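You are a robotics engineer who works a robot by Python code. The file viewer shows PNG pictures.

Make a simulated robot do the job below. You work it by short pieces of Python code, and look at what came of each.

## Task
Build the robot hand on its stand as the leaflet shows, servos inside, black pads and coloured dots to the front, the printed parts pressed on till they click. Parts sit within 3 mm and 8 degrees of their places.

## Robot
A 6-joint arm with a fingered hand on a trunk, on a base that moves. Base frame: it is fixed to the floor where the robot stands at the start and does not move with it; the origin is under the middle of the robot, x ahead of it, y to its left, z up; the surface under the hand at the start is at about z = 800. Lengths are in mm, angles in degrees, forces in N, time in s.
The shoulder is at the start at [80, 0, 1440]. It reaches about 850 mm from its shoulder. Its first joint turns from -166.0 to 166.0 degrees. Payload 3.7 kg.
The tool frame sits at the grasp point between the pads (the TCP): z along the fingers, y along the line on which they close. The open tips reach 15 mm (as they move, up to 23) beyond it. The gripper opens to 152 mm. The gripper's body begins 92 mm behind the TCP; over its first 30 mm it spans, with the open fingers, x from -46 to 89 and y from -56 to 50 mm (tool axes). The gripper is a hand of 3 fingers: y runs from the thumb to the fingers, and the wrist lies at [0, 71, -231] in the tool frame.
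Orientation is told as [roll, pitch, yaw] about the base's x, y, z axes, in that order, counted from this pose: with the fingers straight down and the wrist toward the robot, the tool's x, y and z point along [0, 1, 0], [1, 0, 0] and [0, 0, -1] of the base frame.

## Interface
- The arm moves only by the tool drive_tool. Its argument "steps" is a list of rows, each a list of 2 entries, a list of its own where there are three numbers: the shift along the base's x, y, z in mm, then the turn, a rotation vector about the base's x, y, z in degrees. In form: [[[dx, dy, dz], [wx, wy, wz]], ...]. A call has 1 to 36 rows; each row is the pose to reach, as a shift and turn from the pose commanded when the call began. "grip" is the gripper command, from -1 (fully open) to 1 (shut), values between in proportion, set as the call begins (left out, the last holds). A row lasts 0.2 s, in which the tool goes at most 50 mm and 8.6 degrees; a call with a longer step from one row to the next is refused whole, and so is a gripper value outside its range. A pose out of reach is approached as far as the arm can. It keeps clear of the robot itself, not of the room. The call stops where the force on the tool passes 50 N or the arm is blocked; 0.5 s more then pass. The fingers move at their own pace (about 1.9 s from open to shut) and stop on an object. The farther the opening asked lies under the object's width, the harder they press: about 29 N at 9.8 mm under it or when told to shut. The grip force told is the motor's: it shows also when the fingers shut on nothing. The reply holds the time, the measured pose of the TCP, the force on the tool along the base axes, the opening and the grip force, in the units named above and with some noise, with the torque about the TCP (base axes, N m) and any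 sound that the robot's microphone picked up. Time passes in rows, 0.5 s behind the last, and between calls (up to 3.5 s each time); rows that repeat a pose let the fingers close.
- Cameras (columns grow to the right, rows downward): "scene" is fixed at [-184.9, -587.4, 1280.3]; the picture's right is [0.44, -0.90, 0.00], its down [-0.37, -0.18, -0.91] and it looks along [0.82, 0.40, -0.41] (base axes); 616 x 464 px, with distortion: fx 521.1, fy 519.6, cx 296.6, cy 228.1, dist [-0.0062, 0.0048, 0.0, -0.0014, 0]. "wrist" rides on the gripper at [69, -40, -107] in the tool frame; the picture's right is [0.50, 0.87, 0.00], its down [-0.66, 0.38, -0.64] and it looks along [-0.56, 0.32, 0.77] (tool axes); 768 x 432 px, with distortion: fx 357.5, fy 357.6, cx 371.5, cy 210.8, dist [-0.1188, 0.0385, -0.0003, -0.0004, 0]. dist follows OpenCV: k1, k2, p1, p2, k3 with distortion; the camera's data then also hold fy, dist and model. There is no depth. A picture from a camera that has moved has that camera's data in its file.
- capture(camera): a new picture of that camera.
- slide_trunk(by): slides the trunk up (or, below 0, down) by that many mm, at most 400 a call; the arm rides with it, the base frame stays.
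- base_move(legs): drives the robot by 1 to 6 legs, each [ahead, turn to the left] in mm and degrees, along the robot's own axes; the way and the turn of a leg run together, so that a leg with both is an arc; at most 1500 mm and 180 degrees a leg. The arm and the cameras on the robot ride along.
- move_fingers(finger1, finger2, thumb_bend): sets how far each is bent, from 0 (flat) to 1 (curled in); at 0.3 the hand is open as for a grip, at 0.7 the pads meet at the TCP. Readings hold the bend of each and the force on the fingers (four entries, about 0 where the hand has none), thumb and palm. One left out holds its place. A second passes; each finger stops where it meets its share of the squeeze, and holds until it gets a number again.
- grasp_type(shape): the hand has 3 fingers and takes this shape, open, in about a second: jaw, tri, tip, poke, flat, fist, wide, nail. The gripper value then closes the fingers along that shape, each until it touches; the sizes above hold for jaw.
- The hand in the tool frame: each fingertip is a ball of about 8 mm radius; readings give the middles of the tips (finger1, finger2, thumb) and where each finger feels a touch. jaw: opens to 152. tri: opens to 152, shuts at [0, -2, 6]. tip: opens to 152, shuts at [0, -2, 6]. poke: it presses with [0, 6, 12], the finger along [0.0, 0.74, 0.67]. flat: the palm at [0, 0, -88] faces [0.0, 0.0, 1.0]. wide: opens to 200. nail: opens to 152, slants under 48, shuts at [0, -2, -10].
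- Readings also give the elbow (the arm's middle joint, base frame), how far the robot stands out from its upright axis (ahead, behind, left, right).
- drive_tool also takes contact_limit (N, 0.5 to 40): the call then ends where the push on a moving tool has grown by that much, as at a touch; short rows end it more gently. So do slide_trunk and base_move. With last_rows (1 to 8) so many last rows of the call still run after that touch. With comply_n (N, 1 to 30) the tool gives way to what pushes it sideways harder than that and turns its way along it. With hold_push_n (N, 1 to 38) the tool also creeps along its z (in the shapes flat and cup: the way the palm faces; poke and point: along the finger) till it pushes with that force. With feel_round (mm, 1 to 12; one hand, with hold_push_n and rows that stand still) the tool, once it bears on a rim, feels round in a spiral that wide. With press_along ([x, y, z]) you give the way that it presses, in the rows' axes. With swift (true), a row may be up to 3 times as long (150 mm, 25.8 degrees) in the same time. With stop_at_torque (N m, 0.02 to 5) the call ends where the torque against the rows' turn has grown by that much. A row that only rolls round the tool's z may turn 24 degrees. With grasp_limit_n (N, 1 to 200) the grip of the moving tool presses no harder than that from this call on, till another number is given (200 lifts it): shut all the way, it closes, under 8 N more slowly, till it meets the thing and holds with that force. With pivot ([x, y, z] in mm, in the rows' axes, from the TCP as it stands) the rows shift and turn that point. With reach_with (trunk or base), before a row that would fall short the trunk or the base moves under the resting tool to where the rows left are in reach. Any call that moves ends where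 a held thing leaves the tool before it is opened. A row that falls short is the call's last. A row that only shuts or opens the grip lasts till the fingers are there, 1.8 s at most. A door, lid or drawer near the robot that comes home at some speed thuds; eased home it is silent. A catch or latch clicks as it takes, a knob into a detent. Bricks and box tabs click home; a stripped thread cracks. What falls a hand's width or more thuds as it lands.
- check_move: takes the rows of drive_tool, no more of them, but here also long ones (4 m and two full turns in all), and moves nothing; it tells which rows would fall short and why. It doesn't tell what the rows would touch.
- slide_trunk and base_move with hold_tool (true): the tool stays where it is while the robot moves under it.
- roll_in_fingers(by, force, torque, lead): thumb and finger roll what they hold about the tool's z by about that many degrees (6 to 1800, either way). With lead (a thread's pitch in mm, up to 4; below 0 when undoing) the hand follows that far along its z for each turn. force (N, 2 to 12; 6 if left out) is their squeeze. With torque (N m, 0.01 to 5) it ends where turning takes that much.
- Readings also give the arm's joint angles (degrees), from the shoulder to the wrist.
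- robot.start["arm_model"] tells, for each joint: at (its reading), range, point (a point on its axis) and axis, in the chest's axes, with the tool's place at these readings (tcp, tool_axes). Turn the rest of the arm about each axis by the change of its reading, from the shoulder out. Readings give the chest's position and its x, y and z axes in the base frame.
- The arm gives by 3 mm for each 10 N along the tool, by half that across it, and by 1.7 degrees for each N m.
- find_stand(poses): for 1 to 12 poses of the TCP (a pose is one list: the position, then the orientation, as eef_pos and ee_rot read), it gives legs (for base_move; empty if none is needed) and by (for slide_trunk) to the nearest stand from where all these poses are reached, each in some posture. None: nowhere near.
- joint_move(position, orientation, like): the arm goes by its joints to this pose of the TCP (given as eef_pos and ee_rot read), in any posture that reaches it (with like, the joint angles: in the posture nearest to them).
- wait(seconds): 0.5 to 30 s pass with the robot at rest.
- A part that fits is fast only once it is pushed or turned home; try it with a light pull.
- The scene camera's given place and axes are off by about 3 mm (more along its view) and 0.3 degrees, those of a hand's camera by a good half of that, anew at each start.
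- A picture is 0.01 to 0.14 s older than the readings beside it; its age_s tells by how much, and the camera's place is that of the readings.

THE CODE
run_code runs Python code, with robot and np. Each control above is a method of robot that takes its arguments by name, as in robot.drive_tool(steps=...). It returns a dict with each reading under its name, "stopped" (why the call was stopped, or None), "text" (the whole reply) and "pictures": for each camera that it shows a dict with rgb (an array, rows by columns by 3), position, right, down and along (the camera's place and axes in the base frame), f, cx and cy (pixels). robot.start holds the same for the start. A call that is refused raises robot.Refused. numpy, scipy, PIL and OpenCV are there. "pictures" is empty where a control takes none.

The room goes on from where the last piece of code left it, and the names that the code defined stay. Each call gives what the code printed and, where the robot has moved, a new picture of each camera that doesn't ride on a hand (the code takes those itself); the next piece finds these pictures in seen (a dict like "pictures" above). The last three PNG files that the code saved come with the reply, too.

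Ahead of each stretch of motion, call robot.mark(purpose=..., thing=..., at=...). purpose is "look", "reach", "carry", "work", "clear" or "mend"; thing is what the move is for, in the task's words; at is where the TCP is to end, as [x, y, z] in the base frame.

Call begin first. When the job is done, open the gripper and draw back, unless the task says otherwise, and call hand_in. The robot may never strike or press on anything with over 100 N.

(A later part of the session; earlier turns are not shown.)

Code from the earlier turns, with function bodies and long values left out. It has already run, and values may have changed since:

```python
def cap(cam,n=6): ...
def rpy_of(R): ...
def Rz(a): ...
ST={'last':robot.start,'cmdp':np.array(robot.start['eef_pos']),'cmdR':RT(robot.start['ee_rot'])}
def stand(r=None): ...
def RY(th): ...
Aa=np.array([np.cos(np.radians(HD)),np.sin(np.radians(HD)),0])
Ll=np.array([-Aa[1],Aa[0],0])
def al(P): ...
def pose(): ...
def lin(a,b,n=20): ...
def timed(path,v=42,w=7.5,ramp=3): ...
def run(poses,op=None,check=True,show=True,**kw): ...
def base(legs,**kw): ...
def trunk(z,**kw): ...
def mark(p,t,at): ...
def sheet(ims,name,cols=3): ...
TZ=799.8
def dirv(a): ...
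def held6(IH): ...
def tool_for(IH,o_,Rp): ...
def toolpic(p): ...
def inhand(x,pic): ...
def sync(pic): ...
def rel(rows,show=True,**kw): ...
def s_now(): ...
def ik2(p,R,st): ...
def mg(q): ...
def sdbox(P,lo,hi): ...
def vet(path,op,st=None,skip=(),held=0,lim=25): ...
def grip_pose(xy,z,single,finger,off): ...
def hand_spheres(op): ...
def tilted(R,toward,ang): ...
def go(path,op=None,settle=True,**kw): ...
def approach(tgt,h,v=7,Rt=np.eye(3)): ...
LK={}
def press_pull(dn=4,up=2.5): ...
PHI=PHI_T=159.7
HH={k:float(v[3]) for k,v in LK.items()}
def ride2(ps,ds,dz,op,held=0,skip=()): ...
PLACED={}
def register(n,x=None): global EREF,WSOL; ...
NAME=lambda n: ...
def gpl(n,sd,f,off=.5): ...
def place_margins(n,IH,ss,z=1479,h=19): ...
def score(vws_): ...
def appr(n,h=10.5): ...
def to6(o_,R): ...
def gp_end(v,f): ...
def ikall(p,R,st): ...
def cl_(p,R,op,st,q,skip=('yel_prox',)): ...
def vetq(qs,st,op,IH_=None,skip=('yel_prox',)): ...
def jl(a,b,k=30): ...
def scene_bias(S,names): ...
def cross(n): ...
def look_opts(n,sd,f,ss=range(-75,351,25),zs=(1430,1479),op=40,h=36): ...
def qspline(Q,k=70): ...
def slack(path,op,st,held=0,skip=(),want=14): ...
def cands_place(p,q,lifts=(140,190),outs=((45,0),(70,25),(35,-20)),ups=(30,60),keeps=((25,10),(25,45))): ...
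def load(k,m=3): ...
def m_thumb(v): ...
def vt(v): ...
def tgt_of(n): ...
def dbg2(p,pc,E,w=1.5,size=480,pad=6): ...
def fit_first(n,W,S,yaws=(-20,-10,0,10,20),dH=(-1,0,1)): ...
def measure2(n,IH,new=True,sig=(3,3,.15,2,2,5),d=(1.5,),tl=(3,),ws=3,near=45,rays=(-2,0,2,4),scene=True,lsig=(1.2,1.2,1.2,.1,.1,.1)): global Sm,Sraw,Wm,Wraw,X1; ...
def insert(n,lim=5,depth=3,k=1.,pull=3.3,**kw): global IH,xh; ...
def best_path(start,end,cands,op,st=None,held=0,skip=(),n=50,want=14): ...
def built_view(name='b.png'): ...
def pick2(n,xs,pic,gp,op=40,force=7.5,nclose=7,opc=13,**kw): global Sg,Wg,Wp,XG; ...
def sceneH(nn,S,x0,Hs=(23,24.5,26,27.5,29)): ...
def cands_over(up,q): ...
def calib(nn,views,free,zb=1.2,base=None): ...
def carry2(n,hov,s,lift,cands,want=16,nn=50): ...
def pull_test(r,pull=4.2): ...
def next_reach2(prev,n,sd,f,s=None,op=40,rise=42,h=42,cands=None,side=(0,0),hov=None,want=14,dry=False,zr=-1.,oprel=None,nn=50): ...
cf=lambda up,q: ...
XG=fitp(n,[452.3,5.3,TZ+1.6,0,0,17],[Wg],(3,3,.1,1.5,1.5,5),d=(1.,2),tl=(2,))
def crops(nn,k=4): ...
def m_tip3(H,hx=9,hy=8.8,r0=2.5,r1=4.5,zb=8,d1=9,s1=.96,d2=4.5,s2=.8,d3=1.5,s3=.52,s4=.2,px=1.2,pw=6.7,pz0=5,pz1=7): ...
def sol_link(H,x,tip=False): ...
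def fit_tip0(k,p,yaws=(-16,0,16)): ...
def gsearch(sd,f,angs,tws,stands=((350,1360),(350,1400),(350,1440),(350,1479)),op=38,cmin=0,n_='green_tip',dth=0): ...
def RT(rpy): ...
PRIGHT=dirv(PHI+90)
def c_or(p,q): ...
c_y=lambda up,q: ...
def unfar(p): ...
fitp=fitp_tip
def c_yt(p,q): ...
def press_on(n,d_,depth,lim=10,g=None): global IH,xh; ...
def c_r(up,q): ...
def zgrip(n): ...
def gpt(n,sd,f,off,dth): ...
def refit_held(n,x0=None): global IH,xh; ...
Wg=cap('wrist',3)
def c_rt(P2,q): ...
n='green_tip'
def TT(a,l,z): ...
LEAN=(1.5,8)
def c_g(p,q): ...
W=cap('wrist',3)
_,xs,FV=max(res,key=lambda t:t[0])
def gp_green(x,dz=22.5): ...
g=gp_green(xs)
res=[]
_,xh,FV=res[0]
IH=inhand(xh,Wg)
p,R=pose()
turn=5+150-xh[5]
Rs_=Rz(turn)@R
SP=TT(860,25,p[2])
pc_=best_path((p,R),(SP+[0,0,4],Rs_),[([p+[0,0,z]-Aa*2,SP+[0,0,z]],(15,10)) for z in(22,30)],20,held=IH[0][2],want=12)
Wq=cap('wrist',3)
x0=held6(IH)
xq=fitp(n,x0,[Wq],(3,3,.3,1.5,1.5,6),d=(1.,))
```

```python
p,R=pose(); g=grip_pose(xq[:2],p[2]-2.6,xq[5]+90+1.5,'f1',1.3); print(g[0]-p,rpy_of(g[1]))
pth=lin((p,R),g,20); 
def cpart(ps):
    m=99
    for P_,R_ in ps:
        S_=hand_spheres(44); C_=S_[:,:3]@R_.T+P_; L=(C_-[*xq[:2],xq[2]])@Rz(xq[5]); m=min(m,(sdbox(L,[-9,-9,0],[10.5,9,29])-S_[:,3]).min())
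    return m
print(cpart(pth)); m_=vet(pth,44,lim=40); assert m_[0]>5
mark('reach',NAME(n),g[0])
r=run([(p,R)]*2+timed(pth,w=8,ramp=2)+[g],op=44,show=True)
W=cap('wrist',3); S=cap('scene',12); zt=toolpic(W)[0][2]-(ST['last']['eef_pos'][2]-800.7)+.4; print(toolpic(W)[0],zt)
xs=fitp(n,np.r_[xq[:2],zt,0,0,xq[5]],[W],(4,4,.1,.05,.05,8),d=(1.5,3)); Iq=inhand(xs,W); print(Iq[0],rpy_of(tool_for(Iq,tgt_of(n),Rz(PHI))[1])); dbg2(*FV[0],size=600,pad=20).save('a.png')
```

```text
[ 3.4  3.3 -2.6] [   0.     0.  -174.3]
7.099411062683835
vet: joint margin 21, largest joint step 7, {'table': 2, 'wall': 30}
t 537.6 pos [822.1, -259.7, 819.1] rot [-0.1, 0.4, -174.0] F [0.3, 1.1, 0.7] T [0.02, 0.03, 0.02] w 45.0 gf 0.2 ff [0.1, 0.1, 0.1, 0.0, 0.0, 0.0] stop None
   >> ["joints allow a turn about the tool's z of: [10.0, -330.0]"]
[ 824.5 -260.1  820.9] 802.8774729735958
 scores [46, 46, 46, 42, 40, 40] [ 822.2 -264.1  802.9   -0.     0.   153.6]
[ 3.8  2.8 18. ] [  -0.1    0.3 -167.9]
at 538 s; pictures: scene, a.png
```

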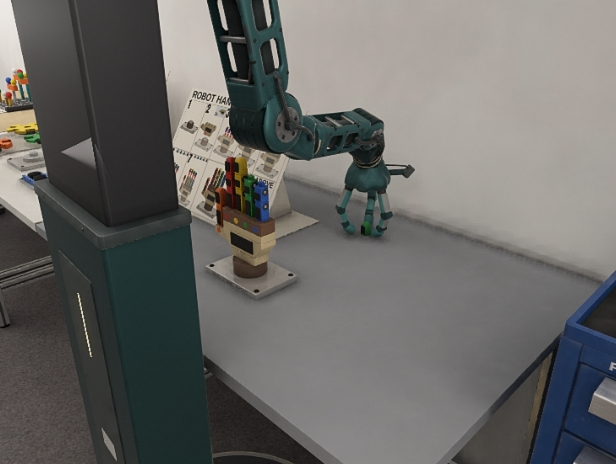

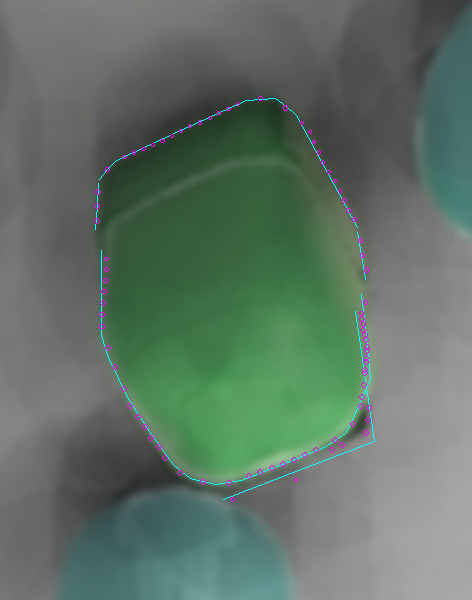

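```python
sync(W); Rn=pose()[1]; d=Rn@np.array([2.1,2.4,0]); d[2]=.9; print(d)
r=rel([[*(d*.6),0,0,-.5],[*d,0,0,-1]],op=34,show=False)
W=cap('wrist',3); xs=fitp(n,np.r_[xs[:2],toolpic(W)[0][2]-19.5,0,0,xs[5]],[W],(4,4,.1,.05,.05,8),d=(1.5,3)); Iq=inhand(xs,W); print(Iq[0],rpy_of(tool_for(Iq,tgt_of(n),Rz(PHI))[1]),r['eef_pos']); a=dbg2(*FV[0],size=600,pad=20); Wq=W
assert np.linalg.norm(Iq[0][:2]-[1.1,.65])<2
r=rel([[0,0,0]]*6,op=13,grasp_limit_n=7.5); print(r['fingertips'])
Wg=cap('wrist',3); Sg=cap('scene',8); tp_=toolpic(Wg); x0=to6(tp_[0]+tp_[1]@Iq[0],tp_[1]@Iq[1])
xh=fitp(n,x0,[Wg],(4,4,.1,1.5,1.5,8),d=(1.2,2.4)); IH=inhand(xh,Wg); print('held',IH[0],rpy_of(tool_for(IH,tgt_of(n),Rz(PHI))[1])); sheet([a,dbg2(*FV[0],size=600,pad=20)],'a.png')
```

```text
[-2.2 -2.3  0.9]
 scores [43, 43, 43, 35, 33, 29] [ 821.6 -264.   800.5   -0.     0.   154.8]
[ 1.3 -0.  19.5] [  -0.     0.  -170.3] [819.9, -264.8, 818.7]
t 540.4 pos [819.9, -264.7, 818.6] rot [0.2, -0.1, -175.1] F [0.0, -0.3, -0.2] T [0.05, -0.01, 0.04] w 19.9 gf 7.9 ff [6.2, 6.4, 0.1, 0.1, 6.0, 0.0] stop None
   >> ['mean force: [0.06, 0.03, 0.08]', 'touch: [[8.8, 4.7, 5.7], [-8.6, 5.9, 5.1], [-0.5, -10.6, 6.2]]', "joints allow a turn about the tool's z of: [10.0, -330.0]"]
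[[15.3, 8.0, 5.5], [-13.8, 7.9, 4.9], [-0.3, -16.6, 4.3]]
 scores [34, 34, 34, 34, 32, 25] [ 821.9 -265.4  800.5   -2.8   -0.1  154.1]
held [ 2.7 -0.3 19.5] [  -2.7    0.2 -169.7]
at 540 s; pictures: scene, a.png
```

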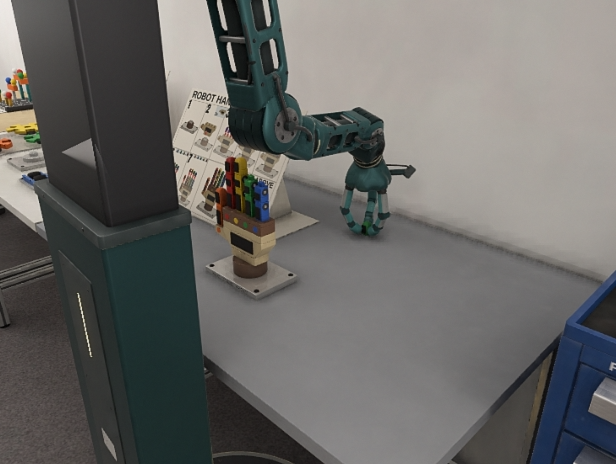

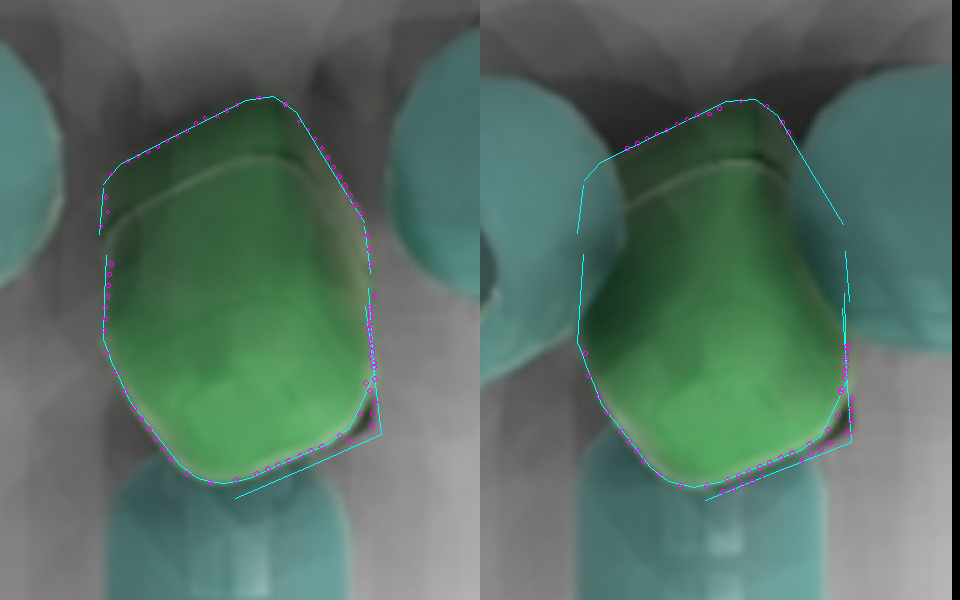

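```python
HH[n]=29.4; xh=fitp(n,xh*[1,1,1,0,0,1],[Wg],(4,4,.1,1.5,1.5,8),d=(1.2,)); IH=inhand(xh,Wg); IH0=IH; print(IH[0])
place_margins(n,IH,(0,25,40,60),h=18); look_opts('blue_tip','A','f1',ss=range(0,61,10),zs=(1479,))
hov=tool_for(IH,tgt_of(n)+[0,0,18]+PRIGHT*5,Rz(PHI)); print(al(hov[0][None]),rpy_of(hov[1]))
p,R=pose(); sF=30; ds=sF-s_now(); print(ds,stand())
E1=(TT(872,al(hov[0][None])[0,1]-8,1068-(1479-stand()[3])),hov[1]); pa=best_path((p,R),E1,[([p+[0,0,40]],(20,0))],20,held=IH[0][2],want=15); vet(pa,20,held=IH[0][2],lim=40)
print(ride2(E1,ds,1479-stand()[3],20,held=IH[0][2]))
```

```text
scores [34, 34, 33, 33, 27] [ 822.1 -265.3  800.5   -1.4    0.5  154. ]
[ 2.7 -0.4 19.5]
now s 352 [ 543.6 -140.7 1030.3] [  -1.4    0.6 -169.6]
0 [18, 16, 15] [ -5.   14.4 101.3  19.7 -79.9 154.3]
25 [17, 15, 14] [ -5.3  10.5 106.9  19.4 -81.4 155.2]
40 [16, 15, 13] [ -5.6   8.1 110.1  19.2 -82.1 155.7]
60 [16, 14, 12] [ -5.9   5.  114.2  18.9 -82.9 156.3]
blue_tip A f1 405 370
              0      10      20      30      40      50      60   
1479 pick   17/99  15/99  13/99  12/99  10/99   8/99   6/99
1479 place  18      18      18      17      17      17      17    
[[ 559.3   44.8 1030.3]] [  -1.4    0.6 -169.6]
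-322.2675367109842 (371.2, -151.2, np.float64(-23.6274093446636), 1445.9)
best (np.float64(11.1), 15, 1, ('table', 0, 14), 5) [array([ 820., -265.,  859.])] (20, 0) ok: 1 of 1
vet: joint margin 11, largest joint step 1, {'table': 2, 'wall': 26}
ride {'wall': 26, 'built': 19}
19.192487276243064
at 540 s; pictures: none, as the robot has not moved
```

```python
sF=0; ds=sF-s_now(); E1=(TT(880,37,1068-(1479-stand()[3])),hov[1]); pa=best_path((p,R),E1,[([p+[0,0,40]],(20,0))],20,held=IH[0][2],want=15); assert ride2(E1,ds,1479-stand()[3],20,held=IH[0][2])>15
mark('carry',NAME(n),hov[0]-[0,0,18]); go(pa,settle=False,w=7.5); trunk(1479); base([[ds,0]])
p,R=pose(); q=hov[0]; pb=best_path((p,R),hov,[([q+[0,0,z]+(p-q)*[c,c,0]],(0,0)) for z,c in((26,.2),(32,.1))],20,held=IH[0][2],want=12); vet(pb,20,held=IH[0][2]); go(pb,v=20,w=7.5)
xh,IH=measure2(n,IH,near=35,tl=(2,),sig=(3,3,.15,1.5,1.5,5),scene=True); print(ST['last']['eef_pos'],ST['last']['fingertips'])
```

```text
best (np.float64(11.3), 12, 1, ('wall', 32, 27), 5) [array([ 820., -265.,  859.])] (20, 0) ok: 1 of 1
ride {'wall': 18, 'built': 20}
t 542.5 pos [843.2, -260.8, 1037.2] rot [-1.4, 0.8, -169.8] F [0.4, -0.8, 0.4] T [-0.02, 0.01, 0.0] w 19.9 gf 7.5 ff [6.2, 6.1, 0.0, 0.1, 5.9, 0.0] stop None
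   >> ['touch: [[8.8, 5.0, 4.9], [-9.4, 5.8, 5.2], [-0.3, -10.1, 6.8]]', "joints allow a turn about the tool's z of: [10.0, -50.0]"]
t 543.5 pos [842.3, -261.7, 1069.5] rot [-1.4, 0.7, -169.8] F [0.4, 0.4, -0.2] T [0.02, 0.0, -0.03] w 19.9 gf 7.6 ff [6.1, 6.1, 0.1, 0.0, 5.9, 0.0] stop None
   >> ['touch: [[8.9, 5.2, 5.5], [-9.3, 5.8, 5.3], [0.2, -10.6, 5.7]]']
stand [ 372.5 -151.8  -23.6 1480.3]
t 546.4 pos [507.1, -112.1, 1070.0] rot [-1.4, 0.9, -169.5] F [0.7, 0.4, 0.1] T [0.01, -0.02, -0.02] w 19.1 gf 7.7 ff [5.9, 5.1, 0.0, 0.0, 5.7, 0.1] stop None
   >> ['touch: [[8.4, 5.0, 5.3], [-9.8, 6.0, 4.7], [0.2, -9.8, 6.3]]']
stand [  35.1   -4.6  -23.4 1479.2] [35.4, -3.7, -23.7] [575.0, 268.0, 304.0, 304.0]
best (np.float64(11.3), 3, 0, ('built', 43, 2), 2) [array([ 535., -139., 1056.])] (0, 0) ok: 2 of 2
vet: joint margin 11, largest joint step 0, {'built': 2}
t 547.9 pos [541.4, -145.3, 1029.8] rot [-1.5, 0.7, -169.5] F [-0.1, -0.7, -0.2] T [-0.03, 0.01, 0.03] w 19.0 gf 7.6 ff [6.0, 5.7, 0.0, 0.0, 5.8, 0.0] stop None
   >> ['touch: [[8.6, 5.6, 5.7], [-9.0, 5.2, 6.3], [0.6, -9.2, 5.1]]', "joints allow a turn about the tool's z of: [10.0, -70.0]"]
fit [(648, 0.33)]
 cam shift [ 0.67  0.76 -1.5   0.15 -0.16  0.18]
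 wrist only [ 544.2 -146.3 1009.3   -0.5   -1.4  161.1] [-0.5 -3.5 16.5]
 along ray [(0.7, 39, 12), (0.6, 39, 12), (0.5, 39, 13), (-0.8, 39, 9)]
 both       [ 544.3 -146.6 1009.8   -0.1   -0.8  161.4]
 off target [-0.3 -3.8 17. ] yaw 1.7 in hand [ 3.3 -0.8 18.9]
[541.4, -145.3, 1029.8] [[14.6, 7.8, 4.6], [-15.7, 8.0, 5.6], [-0.3, -16.6, 4.3]]
at 548 s; pictures: scene, fit.png
```

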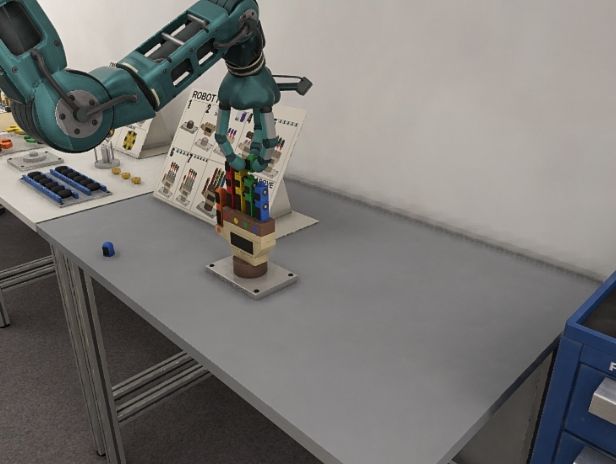

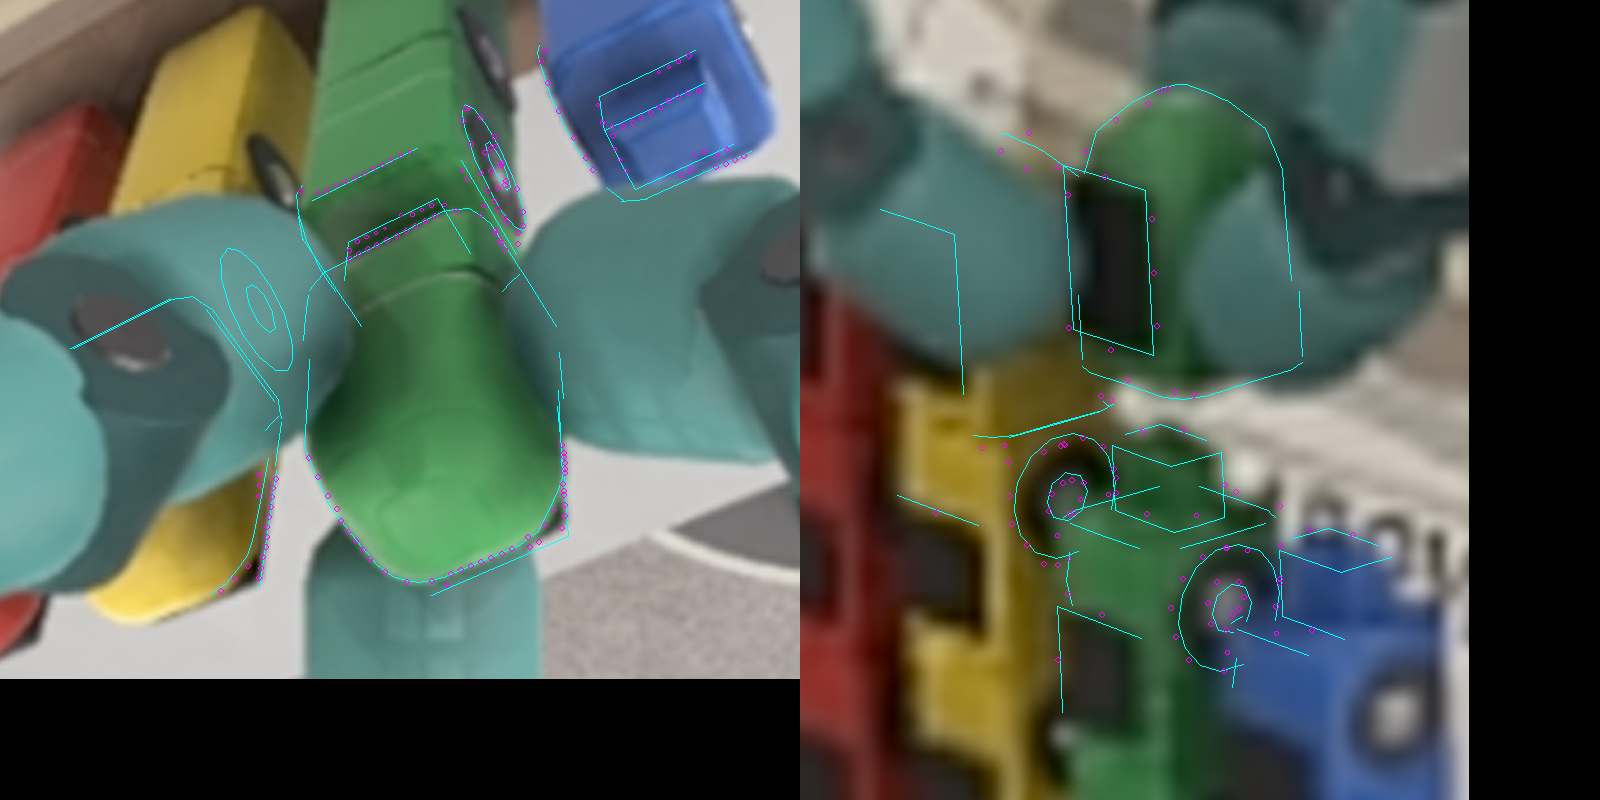

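```python
t=tool_for(IH,tgt_of(n)+[0,0,10.5],Rz(PHI)); print(rpy_of(t[1]),vet(lin(pose(),t,3),20))
r=approach(tgt_of(n),10.5); print(r['stopped'],r['force'],r['finger forces'],r['touch'])
xh,IH=measure2(n,IH,near=35,tl=(2,),sig=(3,3,.15,1.5,1.5,5),scene=True); print(ST['last']['eef_pos'])
```

```text
vet: joint margin 16, largest joint step 1, {'built': -1}
[  -2.     0.1 -171. ] (np.float64(15.522597993662657), np.float64(-1.3208918105165885), np.float64(0.6548594905805203))
None [-0.1, 0.2, -0.6] [6.0, 5.7, 0.0, 0.1, 5.9, 0.0] [[8.9, 5.1, 4.6], [-9.2, 5.6, 6.2], [-0.1, -9.8, 6.3]]
fit [(664, 0.37)]
 cam shift [ 0.59  1.67 -1.72  0.12 -0.21  0.29]
 wrist only [ 544.8 -142.9 1003.4   -0.3    0.1  158.8] [ 0.2 -0.1 10.7]
 along ray [(0.2, 39, 11), (0.1, 39, 11), (0.0, 39, 12), (-0.0, 39, 11)]
 both       [ 544.8 -142.9 1003.5   -0.4    0.2  159.2]
 off target [ 0.2 -0.1 10.7] yaw -0.5 in hand [ 3.4 -0.7 18.9]
[543.6, -142.4, 1023.9]
at 549 s; pictures: scene, fit.png
```

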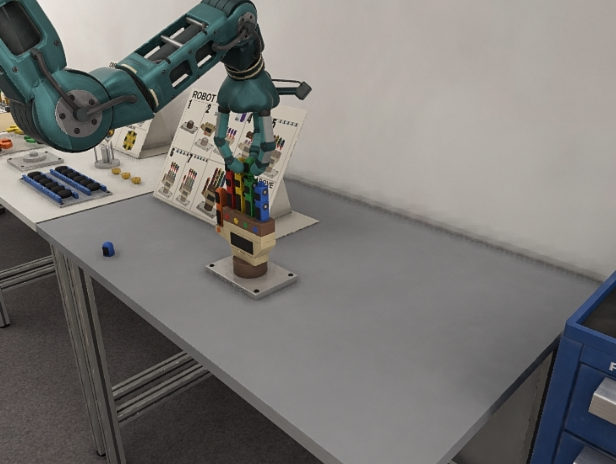

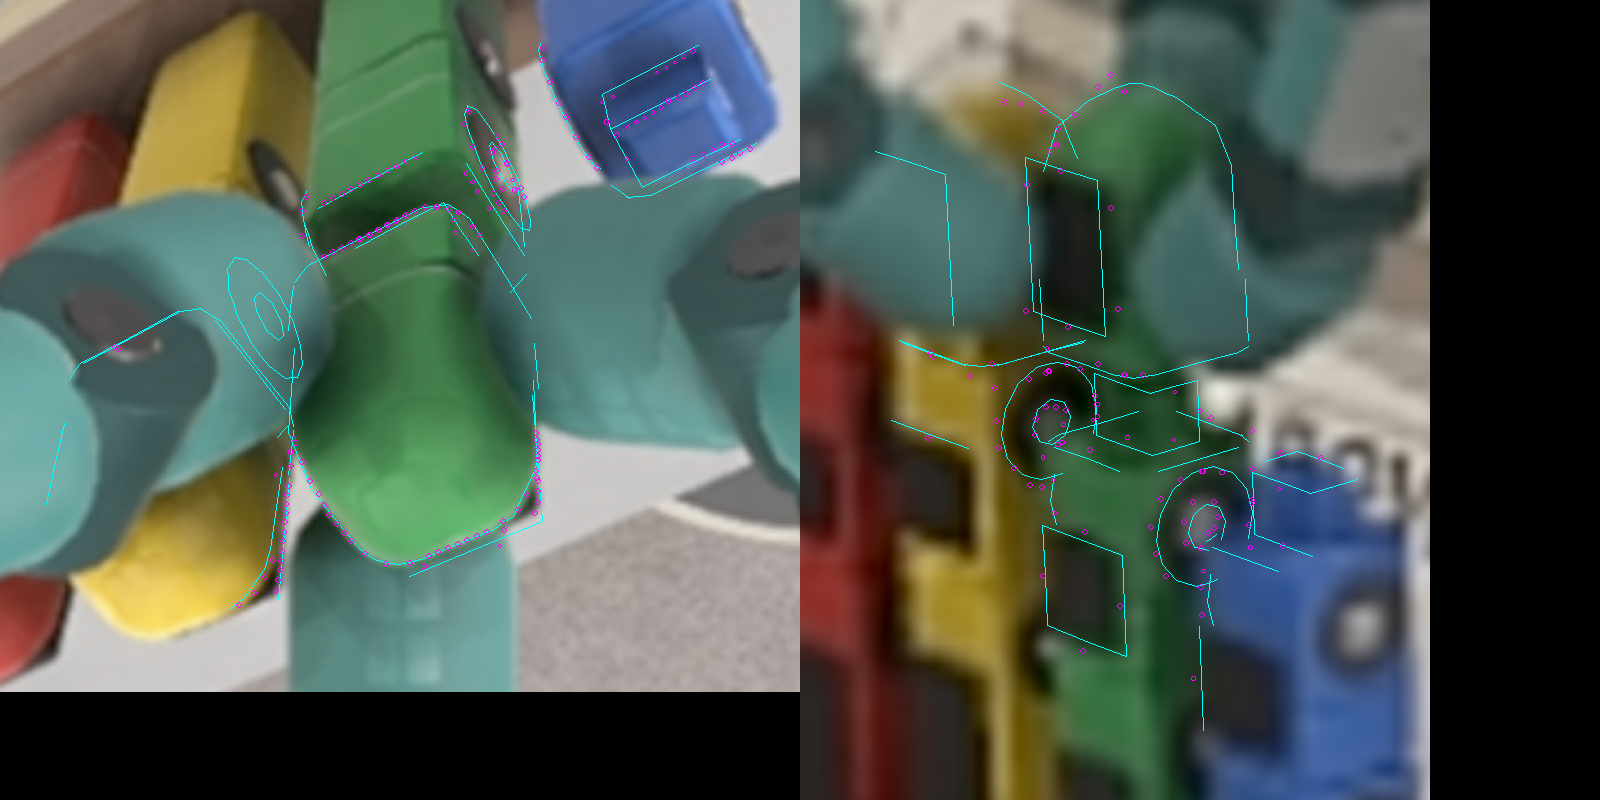

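```python
def seat_tip(n,k=.8,extra=4.4,lim=14):
    global xh,IH
    t=tgt_of(n); d=(t-xh[:3])*[k,k,1]; mark('work',NAME(n),pose()[0]+d); z0=ST['last']['eef_pos'][2]; D=-d[2]+extra
    r=rel([[d[0],d[1],-.5]]+[[d[0],d[1],-z] for z in np.linspace(D/10,D,10)],contact_limit=lim,grasp_limit_n=9); print('below seat',z0-r['eef_pos'][2]+d[2]); good=False
    if 'snap' in r['text']:
        F0=r['force'][2]; f,r=press_pull(max(.6,(10-F0)/2.6),(F0+4.2)/2.15+.3)
        if -2.8<f<1.5 and 'pop' not in r['text']:
            r=rel([[0,0,min(2,(f+4.3)/2.6)]]*3); f=r['mean force'][2]; print('pull force',f)
        good=f<-2.5 and 'pop' not in r['text']
    xh,IH=measure2(n,IH,sig=(3,3,.7,1.5,1.5,5),near=35,tl=(2,)); return good
print(seat_tip(n))
```

```text
t 551.5 pos [543.4, -143.5, 1013.6] rot [-1.6, 0.2, -171.4] F [-2.5, 0.8, 7.7] T [0.01, 0.01, 0.0] w 19.5 gf 8.5 ff [8.7, 8.5, 0.1, 0.1, 8.2, 0.0] stop None
   >> ['touch: [[9.7, 5.9, 4.1], [-9.0, 7.1, 4.7], [0.5, -9.3, 4.9]]', "joints allow a turn about the tool's z of: [10.0, -80.0]", 'heard: snap']
below seat -0.39651133736936117
t 553.3 pos [543.0, -142.3, 1013.2] rot [-1.7, -0.1, -171.4] F [0.2, 0.7, -0.1] T [-0.01, 0.0, 0.02] w 19.6 gf 8.8 ff [7.1, 6.9, 0.1, 0.0, 7.0, 0.0] stop None
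   >> ['mean force: [0.39, -0.47, -1.19]', 'touch: [[8.8, 6.6, 4.9], [-9.5, 7.4, 5.1], [-0.3, -10.1, 5.1]]', "joints allow a turn about the tool's z of: [10.0, -70.0]"]
pull force -1.19 rose -0.4
t 554.4 pos [542.9, -141.9, 1013.6] rot [-1.7, -0.1, -171.4] F [-0.2, -0.8, -3.6] T [-0.02, 0.03, 0.03] w 19.3 gf 9.2 ff [6.9, 6.3, 0.0, 0.0, 6.6, 0.0] stop None
   >> ['mean force: [0.16, -1.14, -4.04]', 'touch: [[9.9, 5.8, 6.6], [-9.0, 7.1, 5.1], [0.7, -10.6, 5.1]]', "joints allow a turn about the tool's z of: [10.0, -70.0]"]
pull force -4.04
fit [(621, 0.36)]
 cam shift [ 1.19  0.27 -0.59  0.1  -0.01  0.2 ]
 wrist only [ 544.3 -143.6  994.1   -0.9    1.5  158.1] [-0.4 -0.8  1.3]
 along ray [(1.9, 36, 7), (-0.6, 35, 11), (-0.8, 35, 11), (-1.0, 35, 12)]
 both       [ 544.  -142.9  993.1   -0.9    0.7  160.1]
 off target [-0.6 -0.1  0.4] yaw 0.4 in hand [ 3.2  0.  19.9]
True
at 554 s; pictures: scene, fit.png
```

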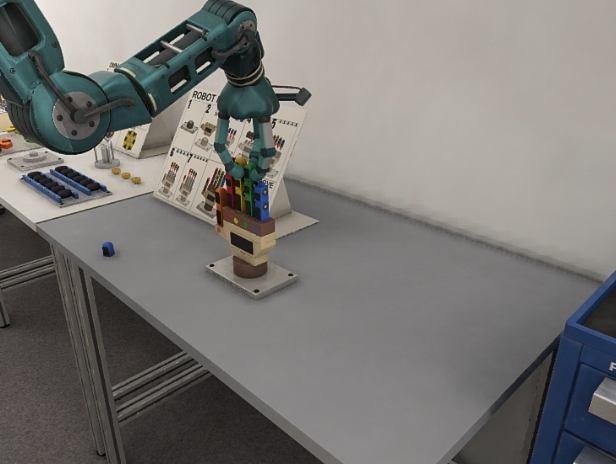

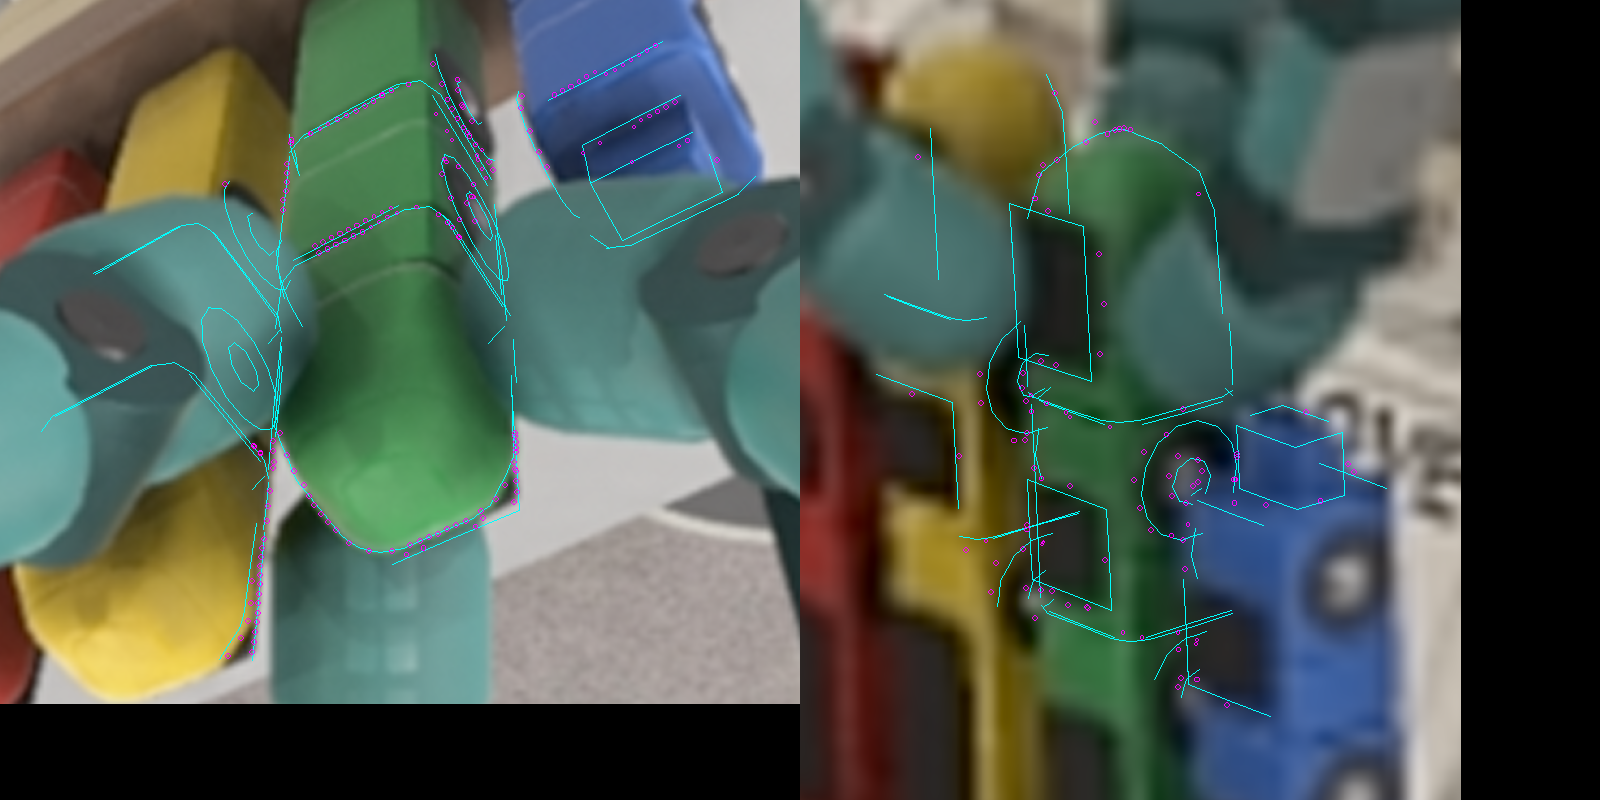

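```python
register('green_tip'); n='blue_tip'; print(s_now(),al(np.array([[*LK[n][:2],800]])))
def c_b(up,q): return [([up+[0,0,m]+Aa*a+Ll*l,q+[0,0,max(22,b*(up[2]-q[2]))]+(up-q)*[c,c,0]],(0,0)) for m in(4,10) for a,l in((-45,15),(-65,30),(-50,45)) for b,c in((.5,.25),(.7,.3),(.4,.15))]
next_reach2('green_tip',n,'A','f1',op=39,rise=39,h=40,side=(0,-3),want=18,cands=c_b,dry=True)
g=gpl(n,'A','f1')(np.r_[LK[n][:2],TZ,0,0,LK[n][2]]); print([round(mg(ik2(g[0]+[0,0,dz],Rz(dy)@g[1],stand()))) for dz in(0,40) for dy in(-12,0,12)])
```

```text
-11.19057619208789 [[412.6 333.5 800. ]]
best (np.float64(11.1), 4, 2, ('built', 8, 17), 9) [array([ 511.,  -84., 1056.]), array([511.,  96., 956.])] (0, 0) ok: 18 of 18
vet: joint margin 11, largest joint step 2, {'built': 10, 'blue_tip': 21}
[1, 25, 29, -1, 19, 34]
at 554 s; pictures: none, as the robot has not moved
```

```python
p,R=pose(); sv=Ll*-3; upp=p+[0,0,39]+sv; hv=(g[0]+[0,0,40],g[1]); path=best_path((upp,R),hv,c_b(upp,hv[0]),39,want=18)
mark('clear',NAME('green_tip'),upp); r=rel([[0,0,-1.],[*sv[:2]*.5,-.8],[*sv[:2],0.5]]+[[*sv[:2],v*39] for v in(.1,.32,.66,1)],op=39); assert not r['stopped']
mark('reach',NAME(n),hv[0]); go(path,w=8)
W=cap('wrist',3); S=cap('scene',12); HH[n]=29.0
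xs=fit_first(n,W,S,yaws=(-12,0,12),dH=(-1,0,1)); print(xs,HH[n])
```

```text
best (np.float64(11.1), 4, 2, ('built', 8, 17), 9) [array([ 511.,  -84., 1056.]), array([511.,  96., 956.])] (0, 0) ok: 18 of 18
t 557.9 pos [542.5, -145.4, 1054.6] rot [-1.7, 0.0, -171.4] F [1.0, 0.1, 0.2] T [-0.01, 0.0, 0.01] w 40.9 gf 0.0 ff [0.1, 0.1, 0.0, 0.0, 0.0, 0.0] stop None
   >> ["joints allow a turn about the tool's z of: [10.0, -60.0]"]
t 560.9 pos [499.3, 176.9, 857.5] rot [0.0, -0.5, -134.9] F [-0.7, 0.3, -0.4] T [0.02, 0.01, 0.01] w 41.1 gf 0.0 ff [0.1, 0.0, 0.0, 0.0, 0.1, 0.1] stop None
   >> ["joints allow a turn about the tool's z of: [10.0, -80.0]"]
[([193.0, 194.0], [48.0, 29.0]), ([194.0, 195.0], [48.0, 29.0]), ([194.0, 196.0], [48.0, 29.0])]
[(28.0, [39.0, 29.0]), (29.0, [48.0, 29.0]), (30.0, [43.0, 28.0])]
fit [(68, 0.27), (31, 0.08)]
H 28.9 [[500.3 175.3 193.9]
 [498.4 173.8 194.1]]
[500.3 175.3 799.8   0.    0.  193.9] 28.949744672439678
at 561 s; pictures: scene, a.png
```

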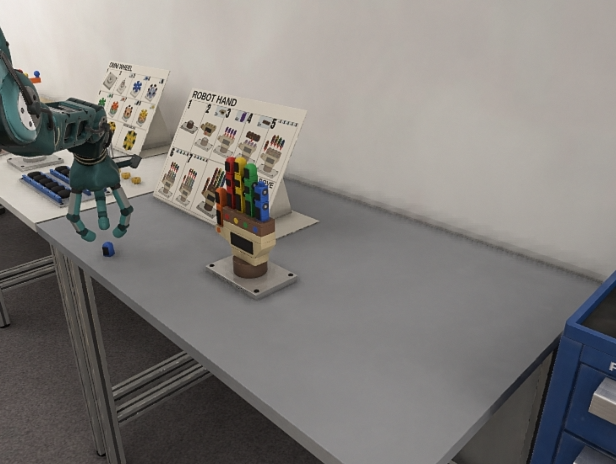

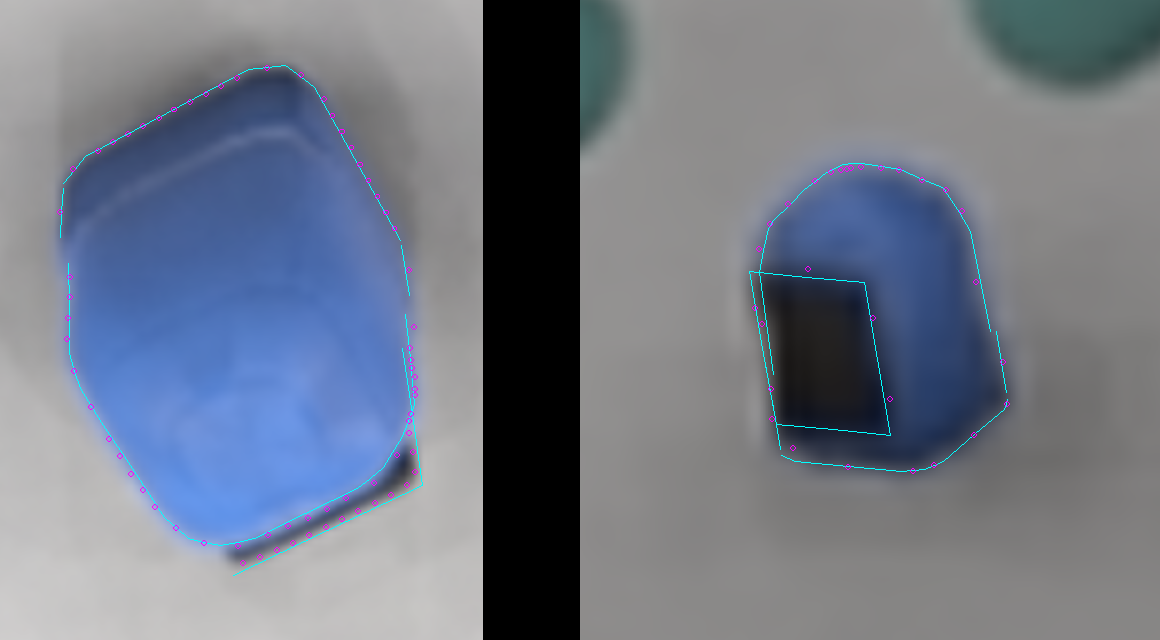

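```python
HH[n]=28.8; xs=fitp(n,np.r_[xs[:2],TZ+.7,0,0,xs[5]],[W],(4,4,.1,.05,.05,6),d=(1,2)); print(toolpic(W)[0],ST['last']['eef_pos'])
gpb=lambda x: grip_pose(x[:2],TZ+20.2,x[5]+90+.3,'f1',1.5)
IH=pick2(n,xs,W,gpb,op=39,force=7.5)
HH[n]=29.2; xp=fitp(n,xs,[Wp],(4,4,.1,.05,.05,6),d=(1,2)); refit_held(n,xp)
```

```text
scores [49, 49, 49, 49, 49, 49] [500.6 175.2 800.5  -0.   -0.  193.7]
[499.7 177.4 858.6] [499.3, 176.9, 857.5]
vet: joint margin 19, largest joint step 2, {'table': 5}
 scores [54, 54, 54, 54, 54, 54] [502.  174.6 800.5  -0.    0.  193.2]
shift [ -0.6   1.1 -17.8]
t 565.4 pos [501.1, 177.3, 820.7] rot [0.2, 0.2, -136.6] F [0.2, 0.0, -0.4] T [0.02, -0.02, 0.04] w 22.7 gf 7.7 ff [5.8, 5.4, 0.1, 0.0, 3.3, 0.0] stop None
   >> ['mean force: [0.06, 0.08, 0.07]', 'touch: [[9.5, 5.8, 5.5], [-9.1, 7.1, 4.8], [0.3, -10.1, 4.1]]', "joints allow a turn about the tool's z of: [10.0, -60.0]"]
[[14.2, 7.6, 5.0], [-14.7, 7.9, 4.4], [-0.2, -16.5, 4.6]] [0.66, 0.66, 0.64]
 scores [26, 25, 21, 21, 20, 20] [502.2 177.  800.5  -2.   -1.2 197. ]
held [ 1.2 -0.3 21.7]
 scores [49, 48, 48, 48, 48, 48] [502.1 174.6 800.5  -0.    0.  193.8]
 scores [21, 20, 16, 16, 15, 15] [501.2 176.7 800.5  -1.1  -0.4 197.8]
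held [ 0.8  0.7 21.7] hand at seat [  -0.7    0.7 -174.7]
 scores [8, 8, 8, 8, 8, 8] [503.3 177.1 799.8  -1.2  -0.3 198.6]
at 565 s; pictures: scene, pick.png, a.png
```

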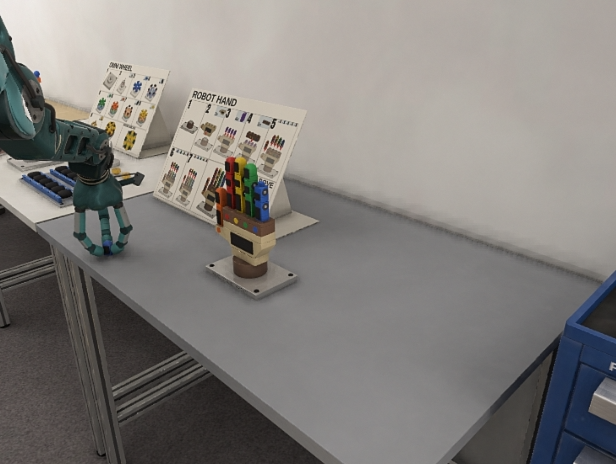

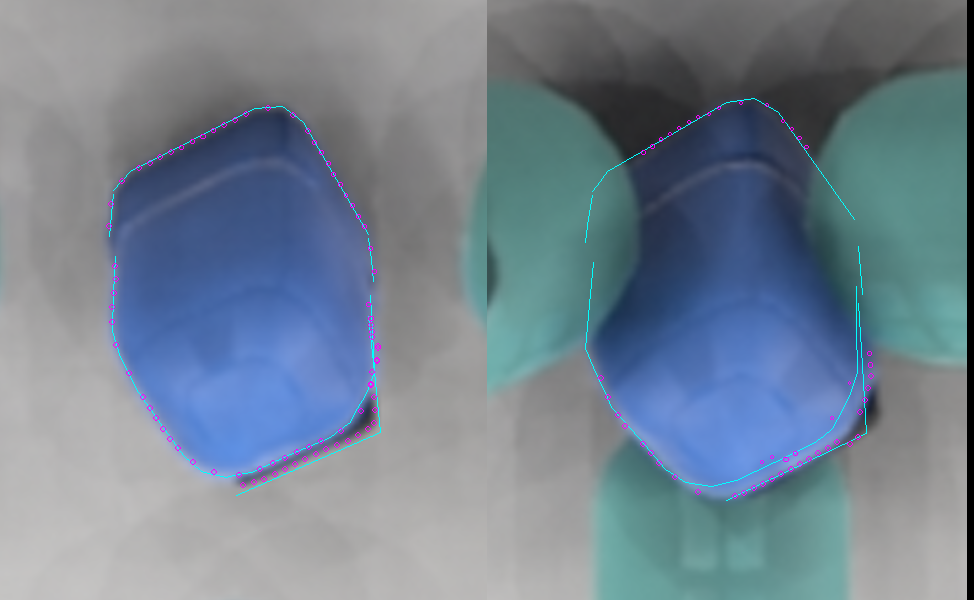

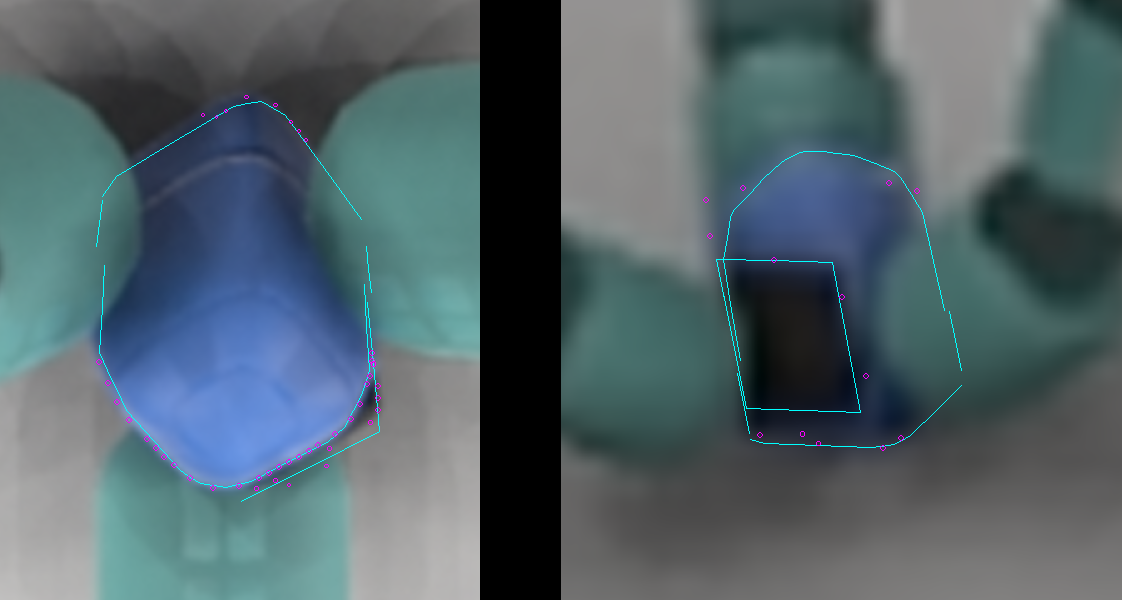

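```python
zt=toolpic(Wg)[0][2]; res=[]
for zz in(19,20,21):
    x=fitp(n,np.r_[xh[:2]+dirv(-16)*(21.7-zz)*.65,zt-zz,0,0,198],[Wg],(4,4,.1,1.5,1.5,8),d=(.8,1.6),verbose=False); res.append((score(FV)[0],x,FV)); print(zz,x,round(res[-1][0]),inhand(x,Wg)[0])
_,xh,FV=res[1]; IH=inhand(xh,Wg); IH0=IH; dbg2(*FV[0],size=600,pad=20).save('a.png')
t=tool_for(IH,tgt_of(n),Rz(PHI)); print(rpy_of(t[1]))
for f_ in np.array([[14.4,7.8,5],[-14.7,7.9,4.6],[-.2,-16.5,4.6]]):
    L=(t[0]+t[1]@f_-PLACED['green_tip'][:3])@Rz(PHI); print(L.round(1),round(min(float(sdbox(L[None],[-6,-5.85,0],[6,5.85,8])[0])-3,float(sdbox(L[None],[-4.3,-4.2,0],[4.3,4.2,22])[0])-4.7,float(sdbox(L[None],[8,-6.8,5],[10.5,6.8,22])[0]))-8,1))
hov=tool_for(IH,tgt_of(n)+[0,0,18]+PRIGHT*5,Rz(PHI)); p,R=pose(); q=hov[0]
def c_bt(p,q): return [([p+[0,0,40]+(q-p)*[.05,.05,0],q+Aa*a+Ll*l+[0,0,z],q+[0,0,22]+Aa*-8+Ll*-3],(15,30)) for a,l,z in((-95,20,10),(-85,0,20),(-110,40,0),(-75,10,30))]
path=best_path((p,R),hov,c_bt(p,q),20,held=IH[0][2],want=18); vet(path,20,held=IH[0][2])
```

```text
Traceback (most recent call last):
  File "code270", line 3, in <module>
    x=fitp(n,np.r_[xh[:2]+dirv(-16)*(21.7-zz)*.65,zt-zz,0,0,198],[Wg],(4,4,.1,1.5,1.5,8),d=(.8,1.6),verbose=False); res.append((score(FV)[0],x,FV)); print(zz,x,round(res[-1][0]),inhand(x,Wg)[0])
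                   ~~~~~~^~~~~~~~~~~~~~~~~~~~~~~~
ValueError: operands could not be broadcast together with shapes (2,) (3,)
at 565 s; pictures: none, as the robot has not moved
```

```python
zt=toolpic(Wg)[0][2]; res=[]
for zz in(19,20,21):
    x=fitp(n,np.r_[xh[:2]+dirv(-16)[:2]*(21.7-zz)*.65,zt-zz,0,0,198],[Wg],(4,4,.1,1.5,1.5,8),d=(.8,1.6),verbose=False); res.append((score(FV)[0],x,FV)); print(zz,x,round(res[-1][0]),inhand(x,Wg)[0])
_,xh,FV=res[1]; IH=inhand(xh,Wg); IH0=IH; dbg2(*FV[0],size=600,pad=20).save('a.png')
t=tool_for(IH,tgt_of(n),Rz(PHI)); print(rpy_of(t[1]))
for f_ in np.array([[14.4,7.8,5],[-14.7,7.9,4.6],[-.2,-16.5,4.6]]):
    L=(t[0]+t[1]@f_-PLACED['green_tip'][:3])@Rz(PHI); L=L[None]; print(L.round(1),round(min(sdbox(L,[-6,-5.85,0],[6,5.85,8])[0]-3,sdbox(L,[-4.3,-4.2,0],[4.3,4.2,22])[0]-4.7,sdbox(L,[8,-6.8,5],[10.5,6.8,22])[0])-8,1))
hov=tool_for(IH,tgt_of(n)+[0,0,18]+PRIGHT*5,Rz(PHI)); p,R=pose(); q=hov[0]
def c_bt(p,q): return [([p+[0,0,40]+(q-p)*[.05,.05,0],q+Aa*a+Ll*l+[0,0,z],q+[0,0,22]+Aa*-8+Ll*-3],(15,30)) for a,l,z in((-95,20,10),(-85,0,20),(-110,40,0),(-75,10,30))]
path=best_path((p,R),hov,c_bt(p,q),20,held=IH[0][2],want=18); vet(path,20,held=IH[0][2])
```

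```text
19 [503.6 176.7 803.2   0.   -1.2 198.1] 32 [ 2.5 -1.1 19. ]
20 [503.2 176.8 802.2  -0.3  -2.4 198.8] 33 [ 2.1 -0.8 20. ]
21 [502.8 176.9 801.2  -0.7  -3.6 199.4] 33 [ 1.7 -0.6 21. ]
[  -1.5   -1.2 -175.6]
[[ 2.2 42.  10. ]] 25.1
[[14.4 15.6 11.1]] 1.7
[[-13.8  18.6  10.2]] 4.1
best (np.float64(12.8), 0, 4, ('built', 43, 9), 11) [array([503., 160., 861.]), array([ 443.,  -97., 1026.]), array([ 524., -171., 1048.])] (15, 30) ok: 4 of 4
vet: joint margin 13, largest joint step 4, {'table': 8, 'built': 3}
at 565 s; pictures: a.png
```

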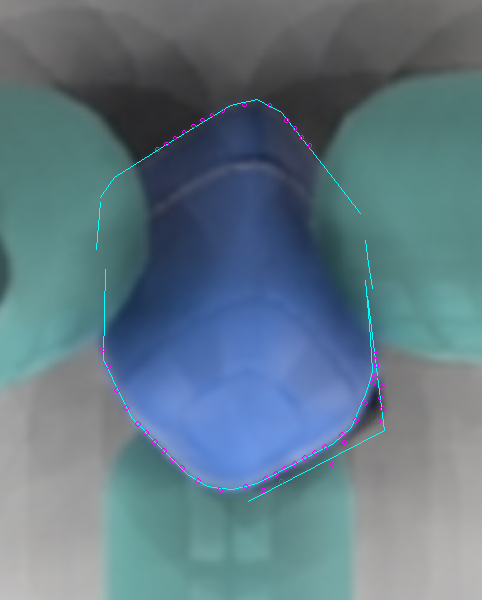

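```python
xh=(res[0][1]+res[1][1])/2; IH=inhand(xh,Wg); hov=tool_for(IH,tgt_of(n)+[0,0,18]+PRIGHT*5,Rz(PHI)); q=hov[0]
C=[([p+[0,0,40]+(q-p)*[.05,.05,0],q+Aa*a+Ll*l+[0,0,z],q+[0,0,28]+Aa*-6+Ll*-5],(15,30)) for a,l,z in((-90,15,22),(-80,0,28),(-75,10,34))]
path=best_path((p,R),hov,C,20,held=IH[0][2],want=20); vet(path,20,held=IH[0][2])
mark('carry',NAME(n),hov[0]-[0,0,18]); go(path,w=7.5)
xh,IH=measure2(n,IH,near=35,tl=(2,),sig=(3,3,.15,1.5,1.5,5),scene=True); print(ST['last']['eef_pos'],ST['last']['fingertips'])
```

```text
best (np.float64(13.6), 4, 4, ('built', 48, 3), 12) [array([503., 160., 861.]), array([ 465., -136., 1059.]), array([ 525., -174., 1053.])] (15, 30) ok: 3 of 3
vet: joint margin 14, largest joint step 4, {'table': 8, 'built': 3}
t 568.8 pos [533.5, -171.1, 1024.0] rot [-0.8, -1.3, -175.2] F [-0.3, 0.3, -0.6] T [-0.02, 0.0, 0.0] w 22.6 gf 7.6 ff [5.9, 5.7, 0.0, 0.1, 3.3, 0.0] stop None
   >> ['touch: [[9.5, 5.4, 5.1], [-8.5, 5.6, 4.7], [-0.1, -11.4, 5.3]]', "joints allow a turn about the tool's z of: [10.0, -70.0]"]
fit [(475, 0.28)]
 cam shift [-0.78  1.25 -0.79  0.03  0.02  0.13]
 wrist only [ 534.  -170.5 1004.6   -0.6    1.1  158.9] [-1.3 -2.4 16.8]
 along ray [(0.5, 39, 9), (0.3, 38, 10), (-0.5, 40, 12), (-0.7, 40, 11)]
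 both       [ 533.8 -170.3 1004.1   -1.1    1.   159.5]
 off target [-1.5 -2.2 16.2] yaw -0.2 in hand [ 2.2 -1.4 20. ]
[533.5, -171.1, 1024.0] [[14.2, 7.6, 5.0], [-14.7, 7.9, 4.4], [0.2, -17.3, 5.2]]
at 569 s; pictures: scene, fit.png
```

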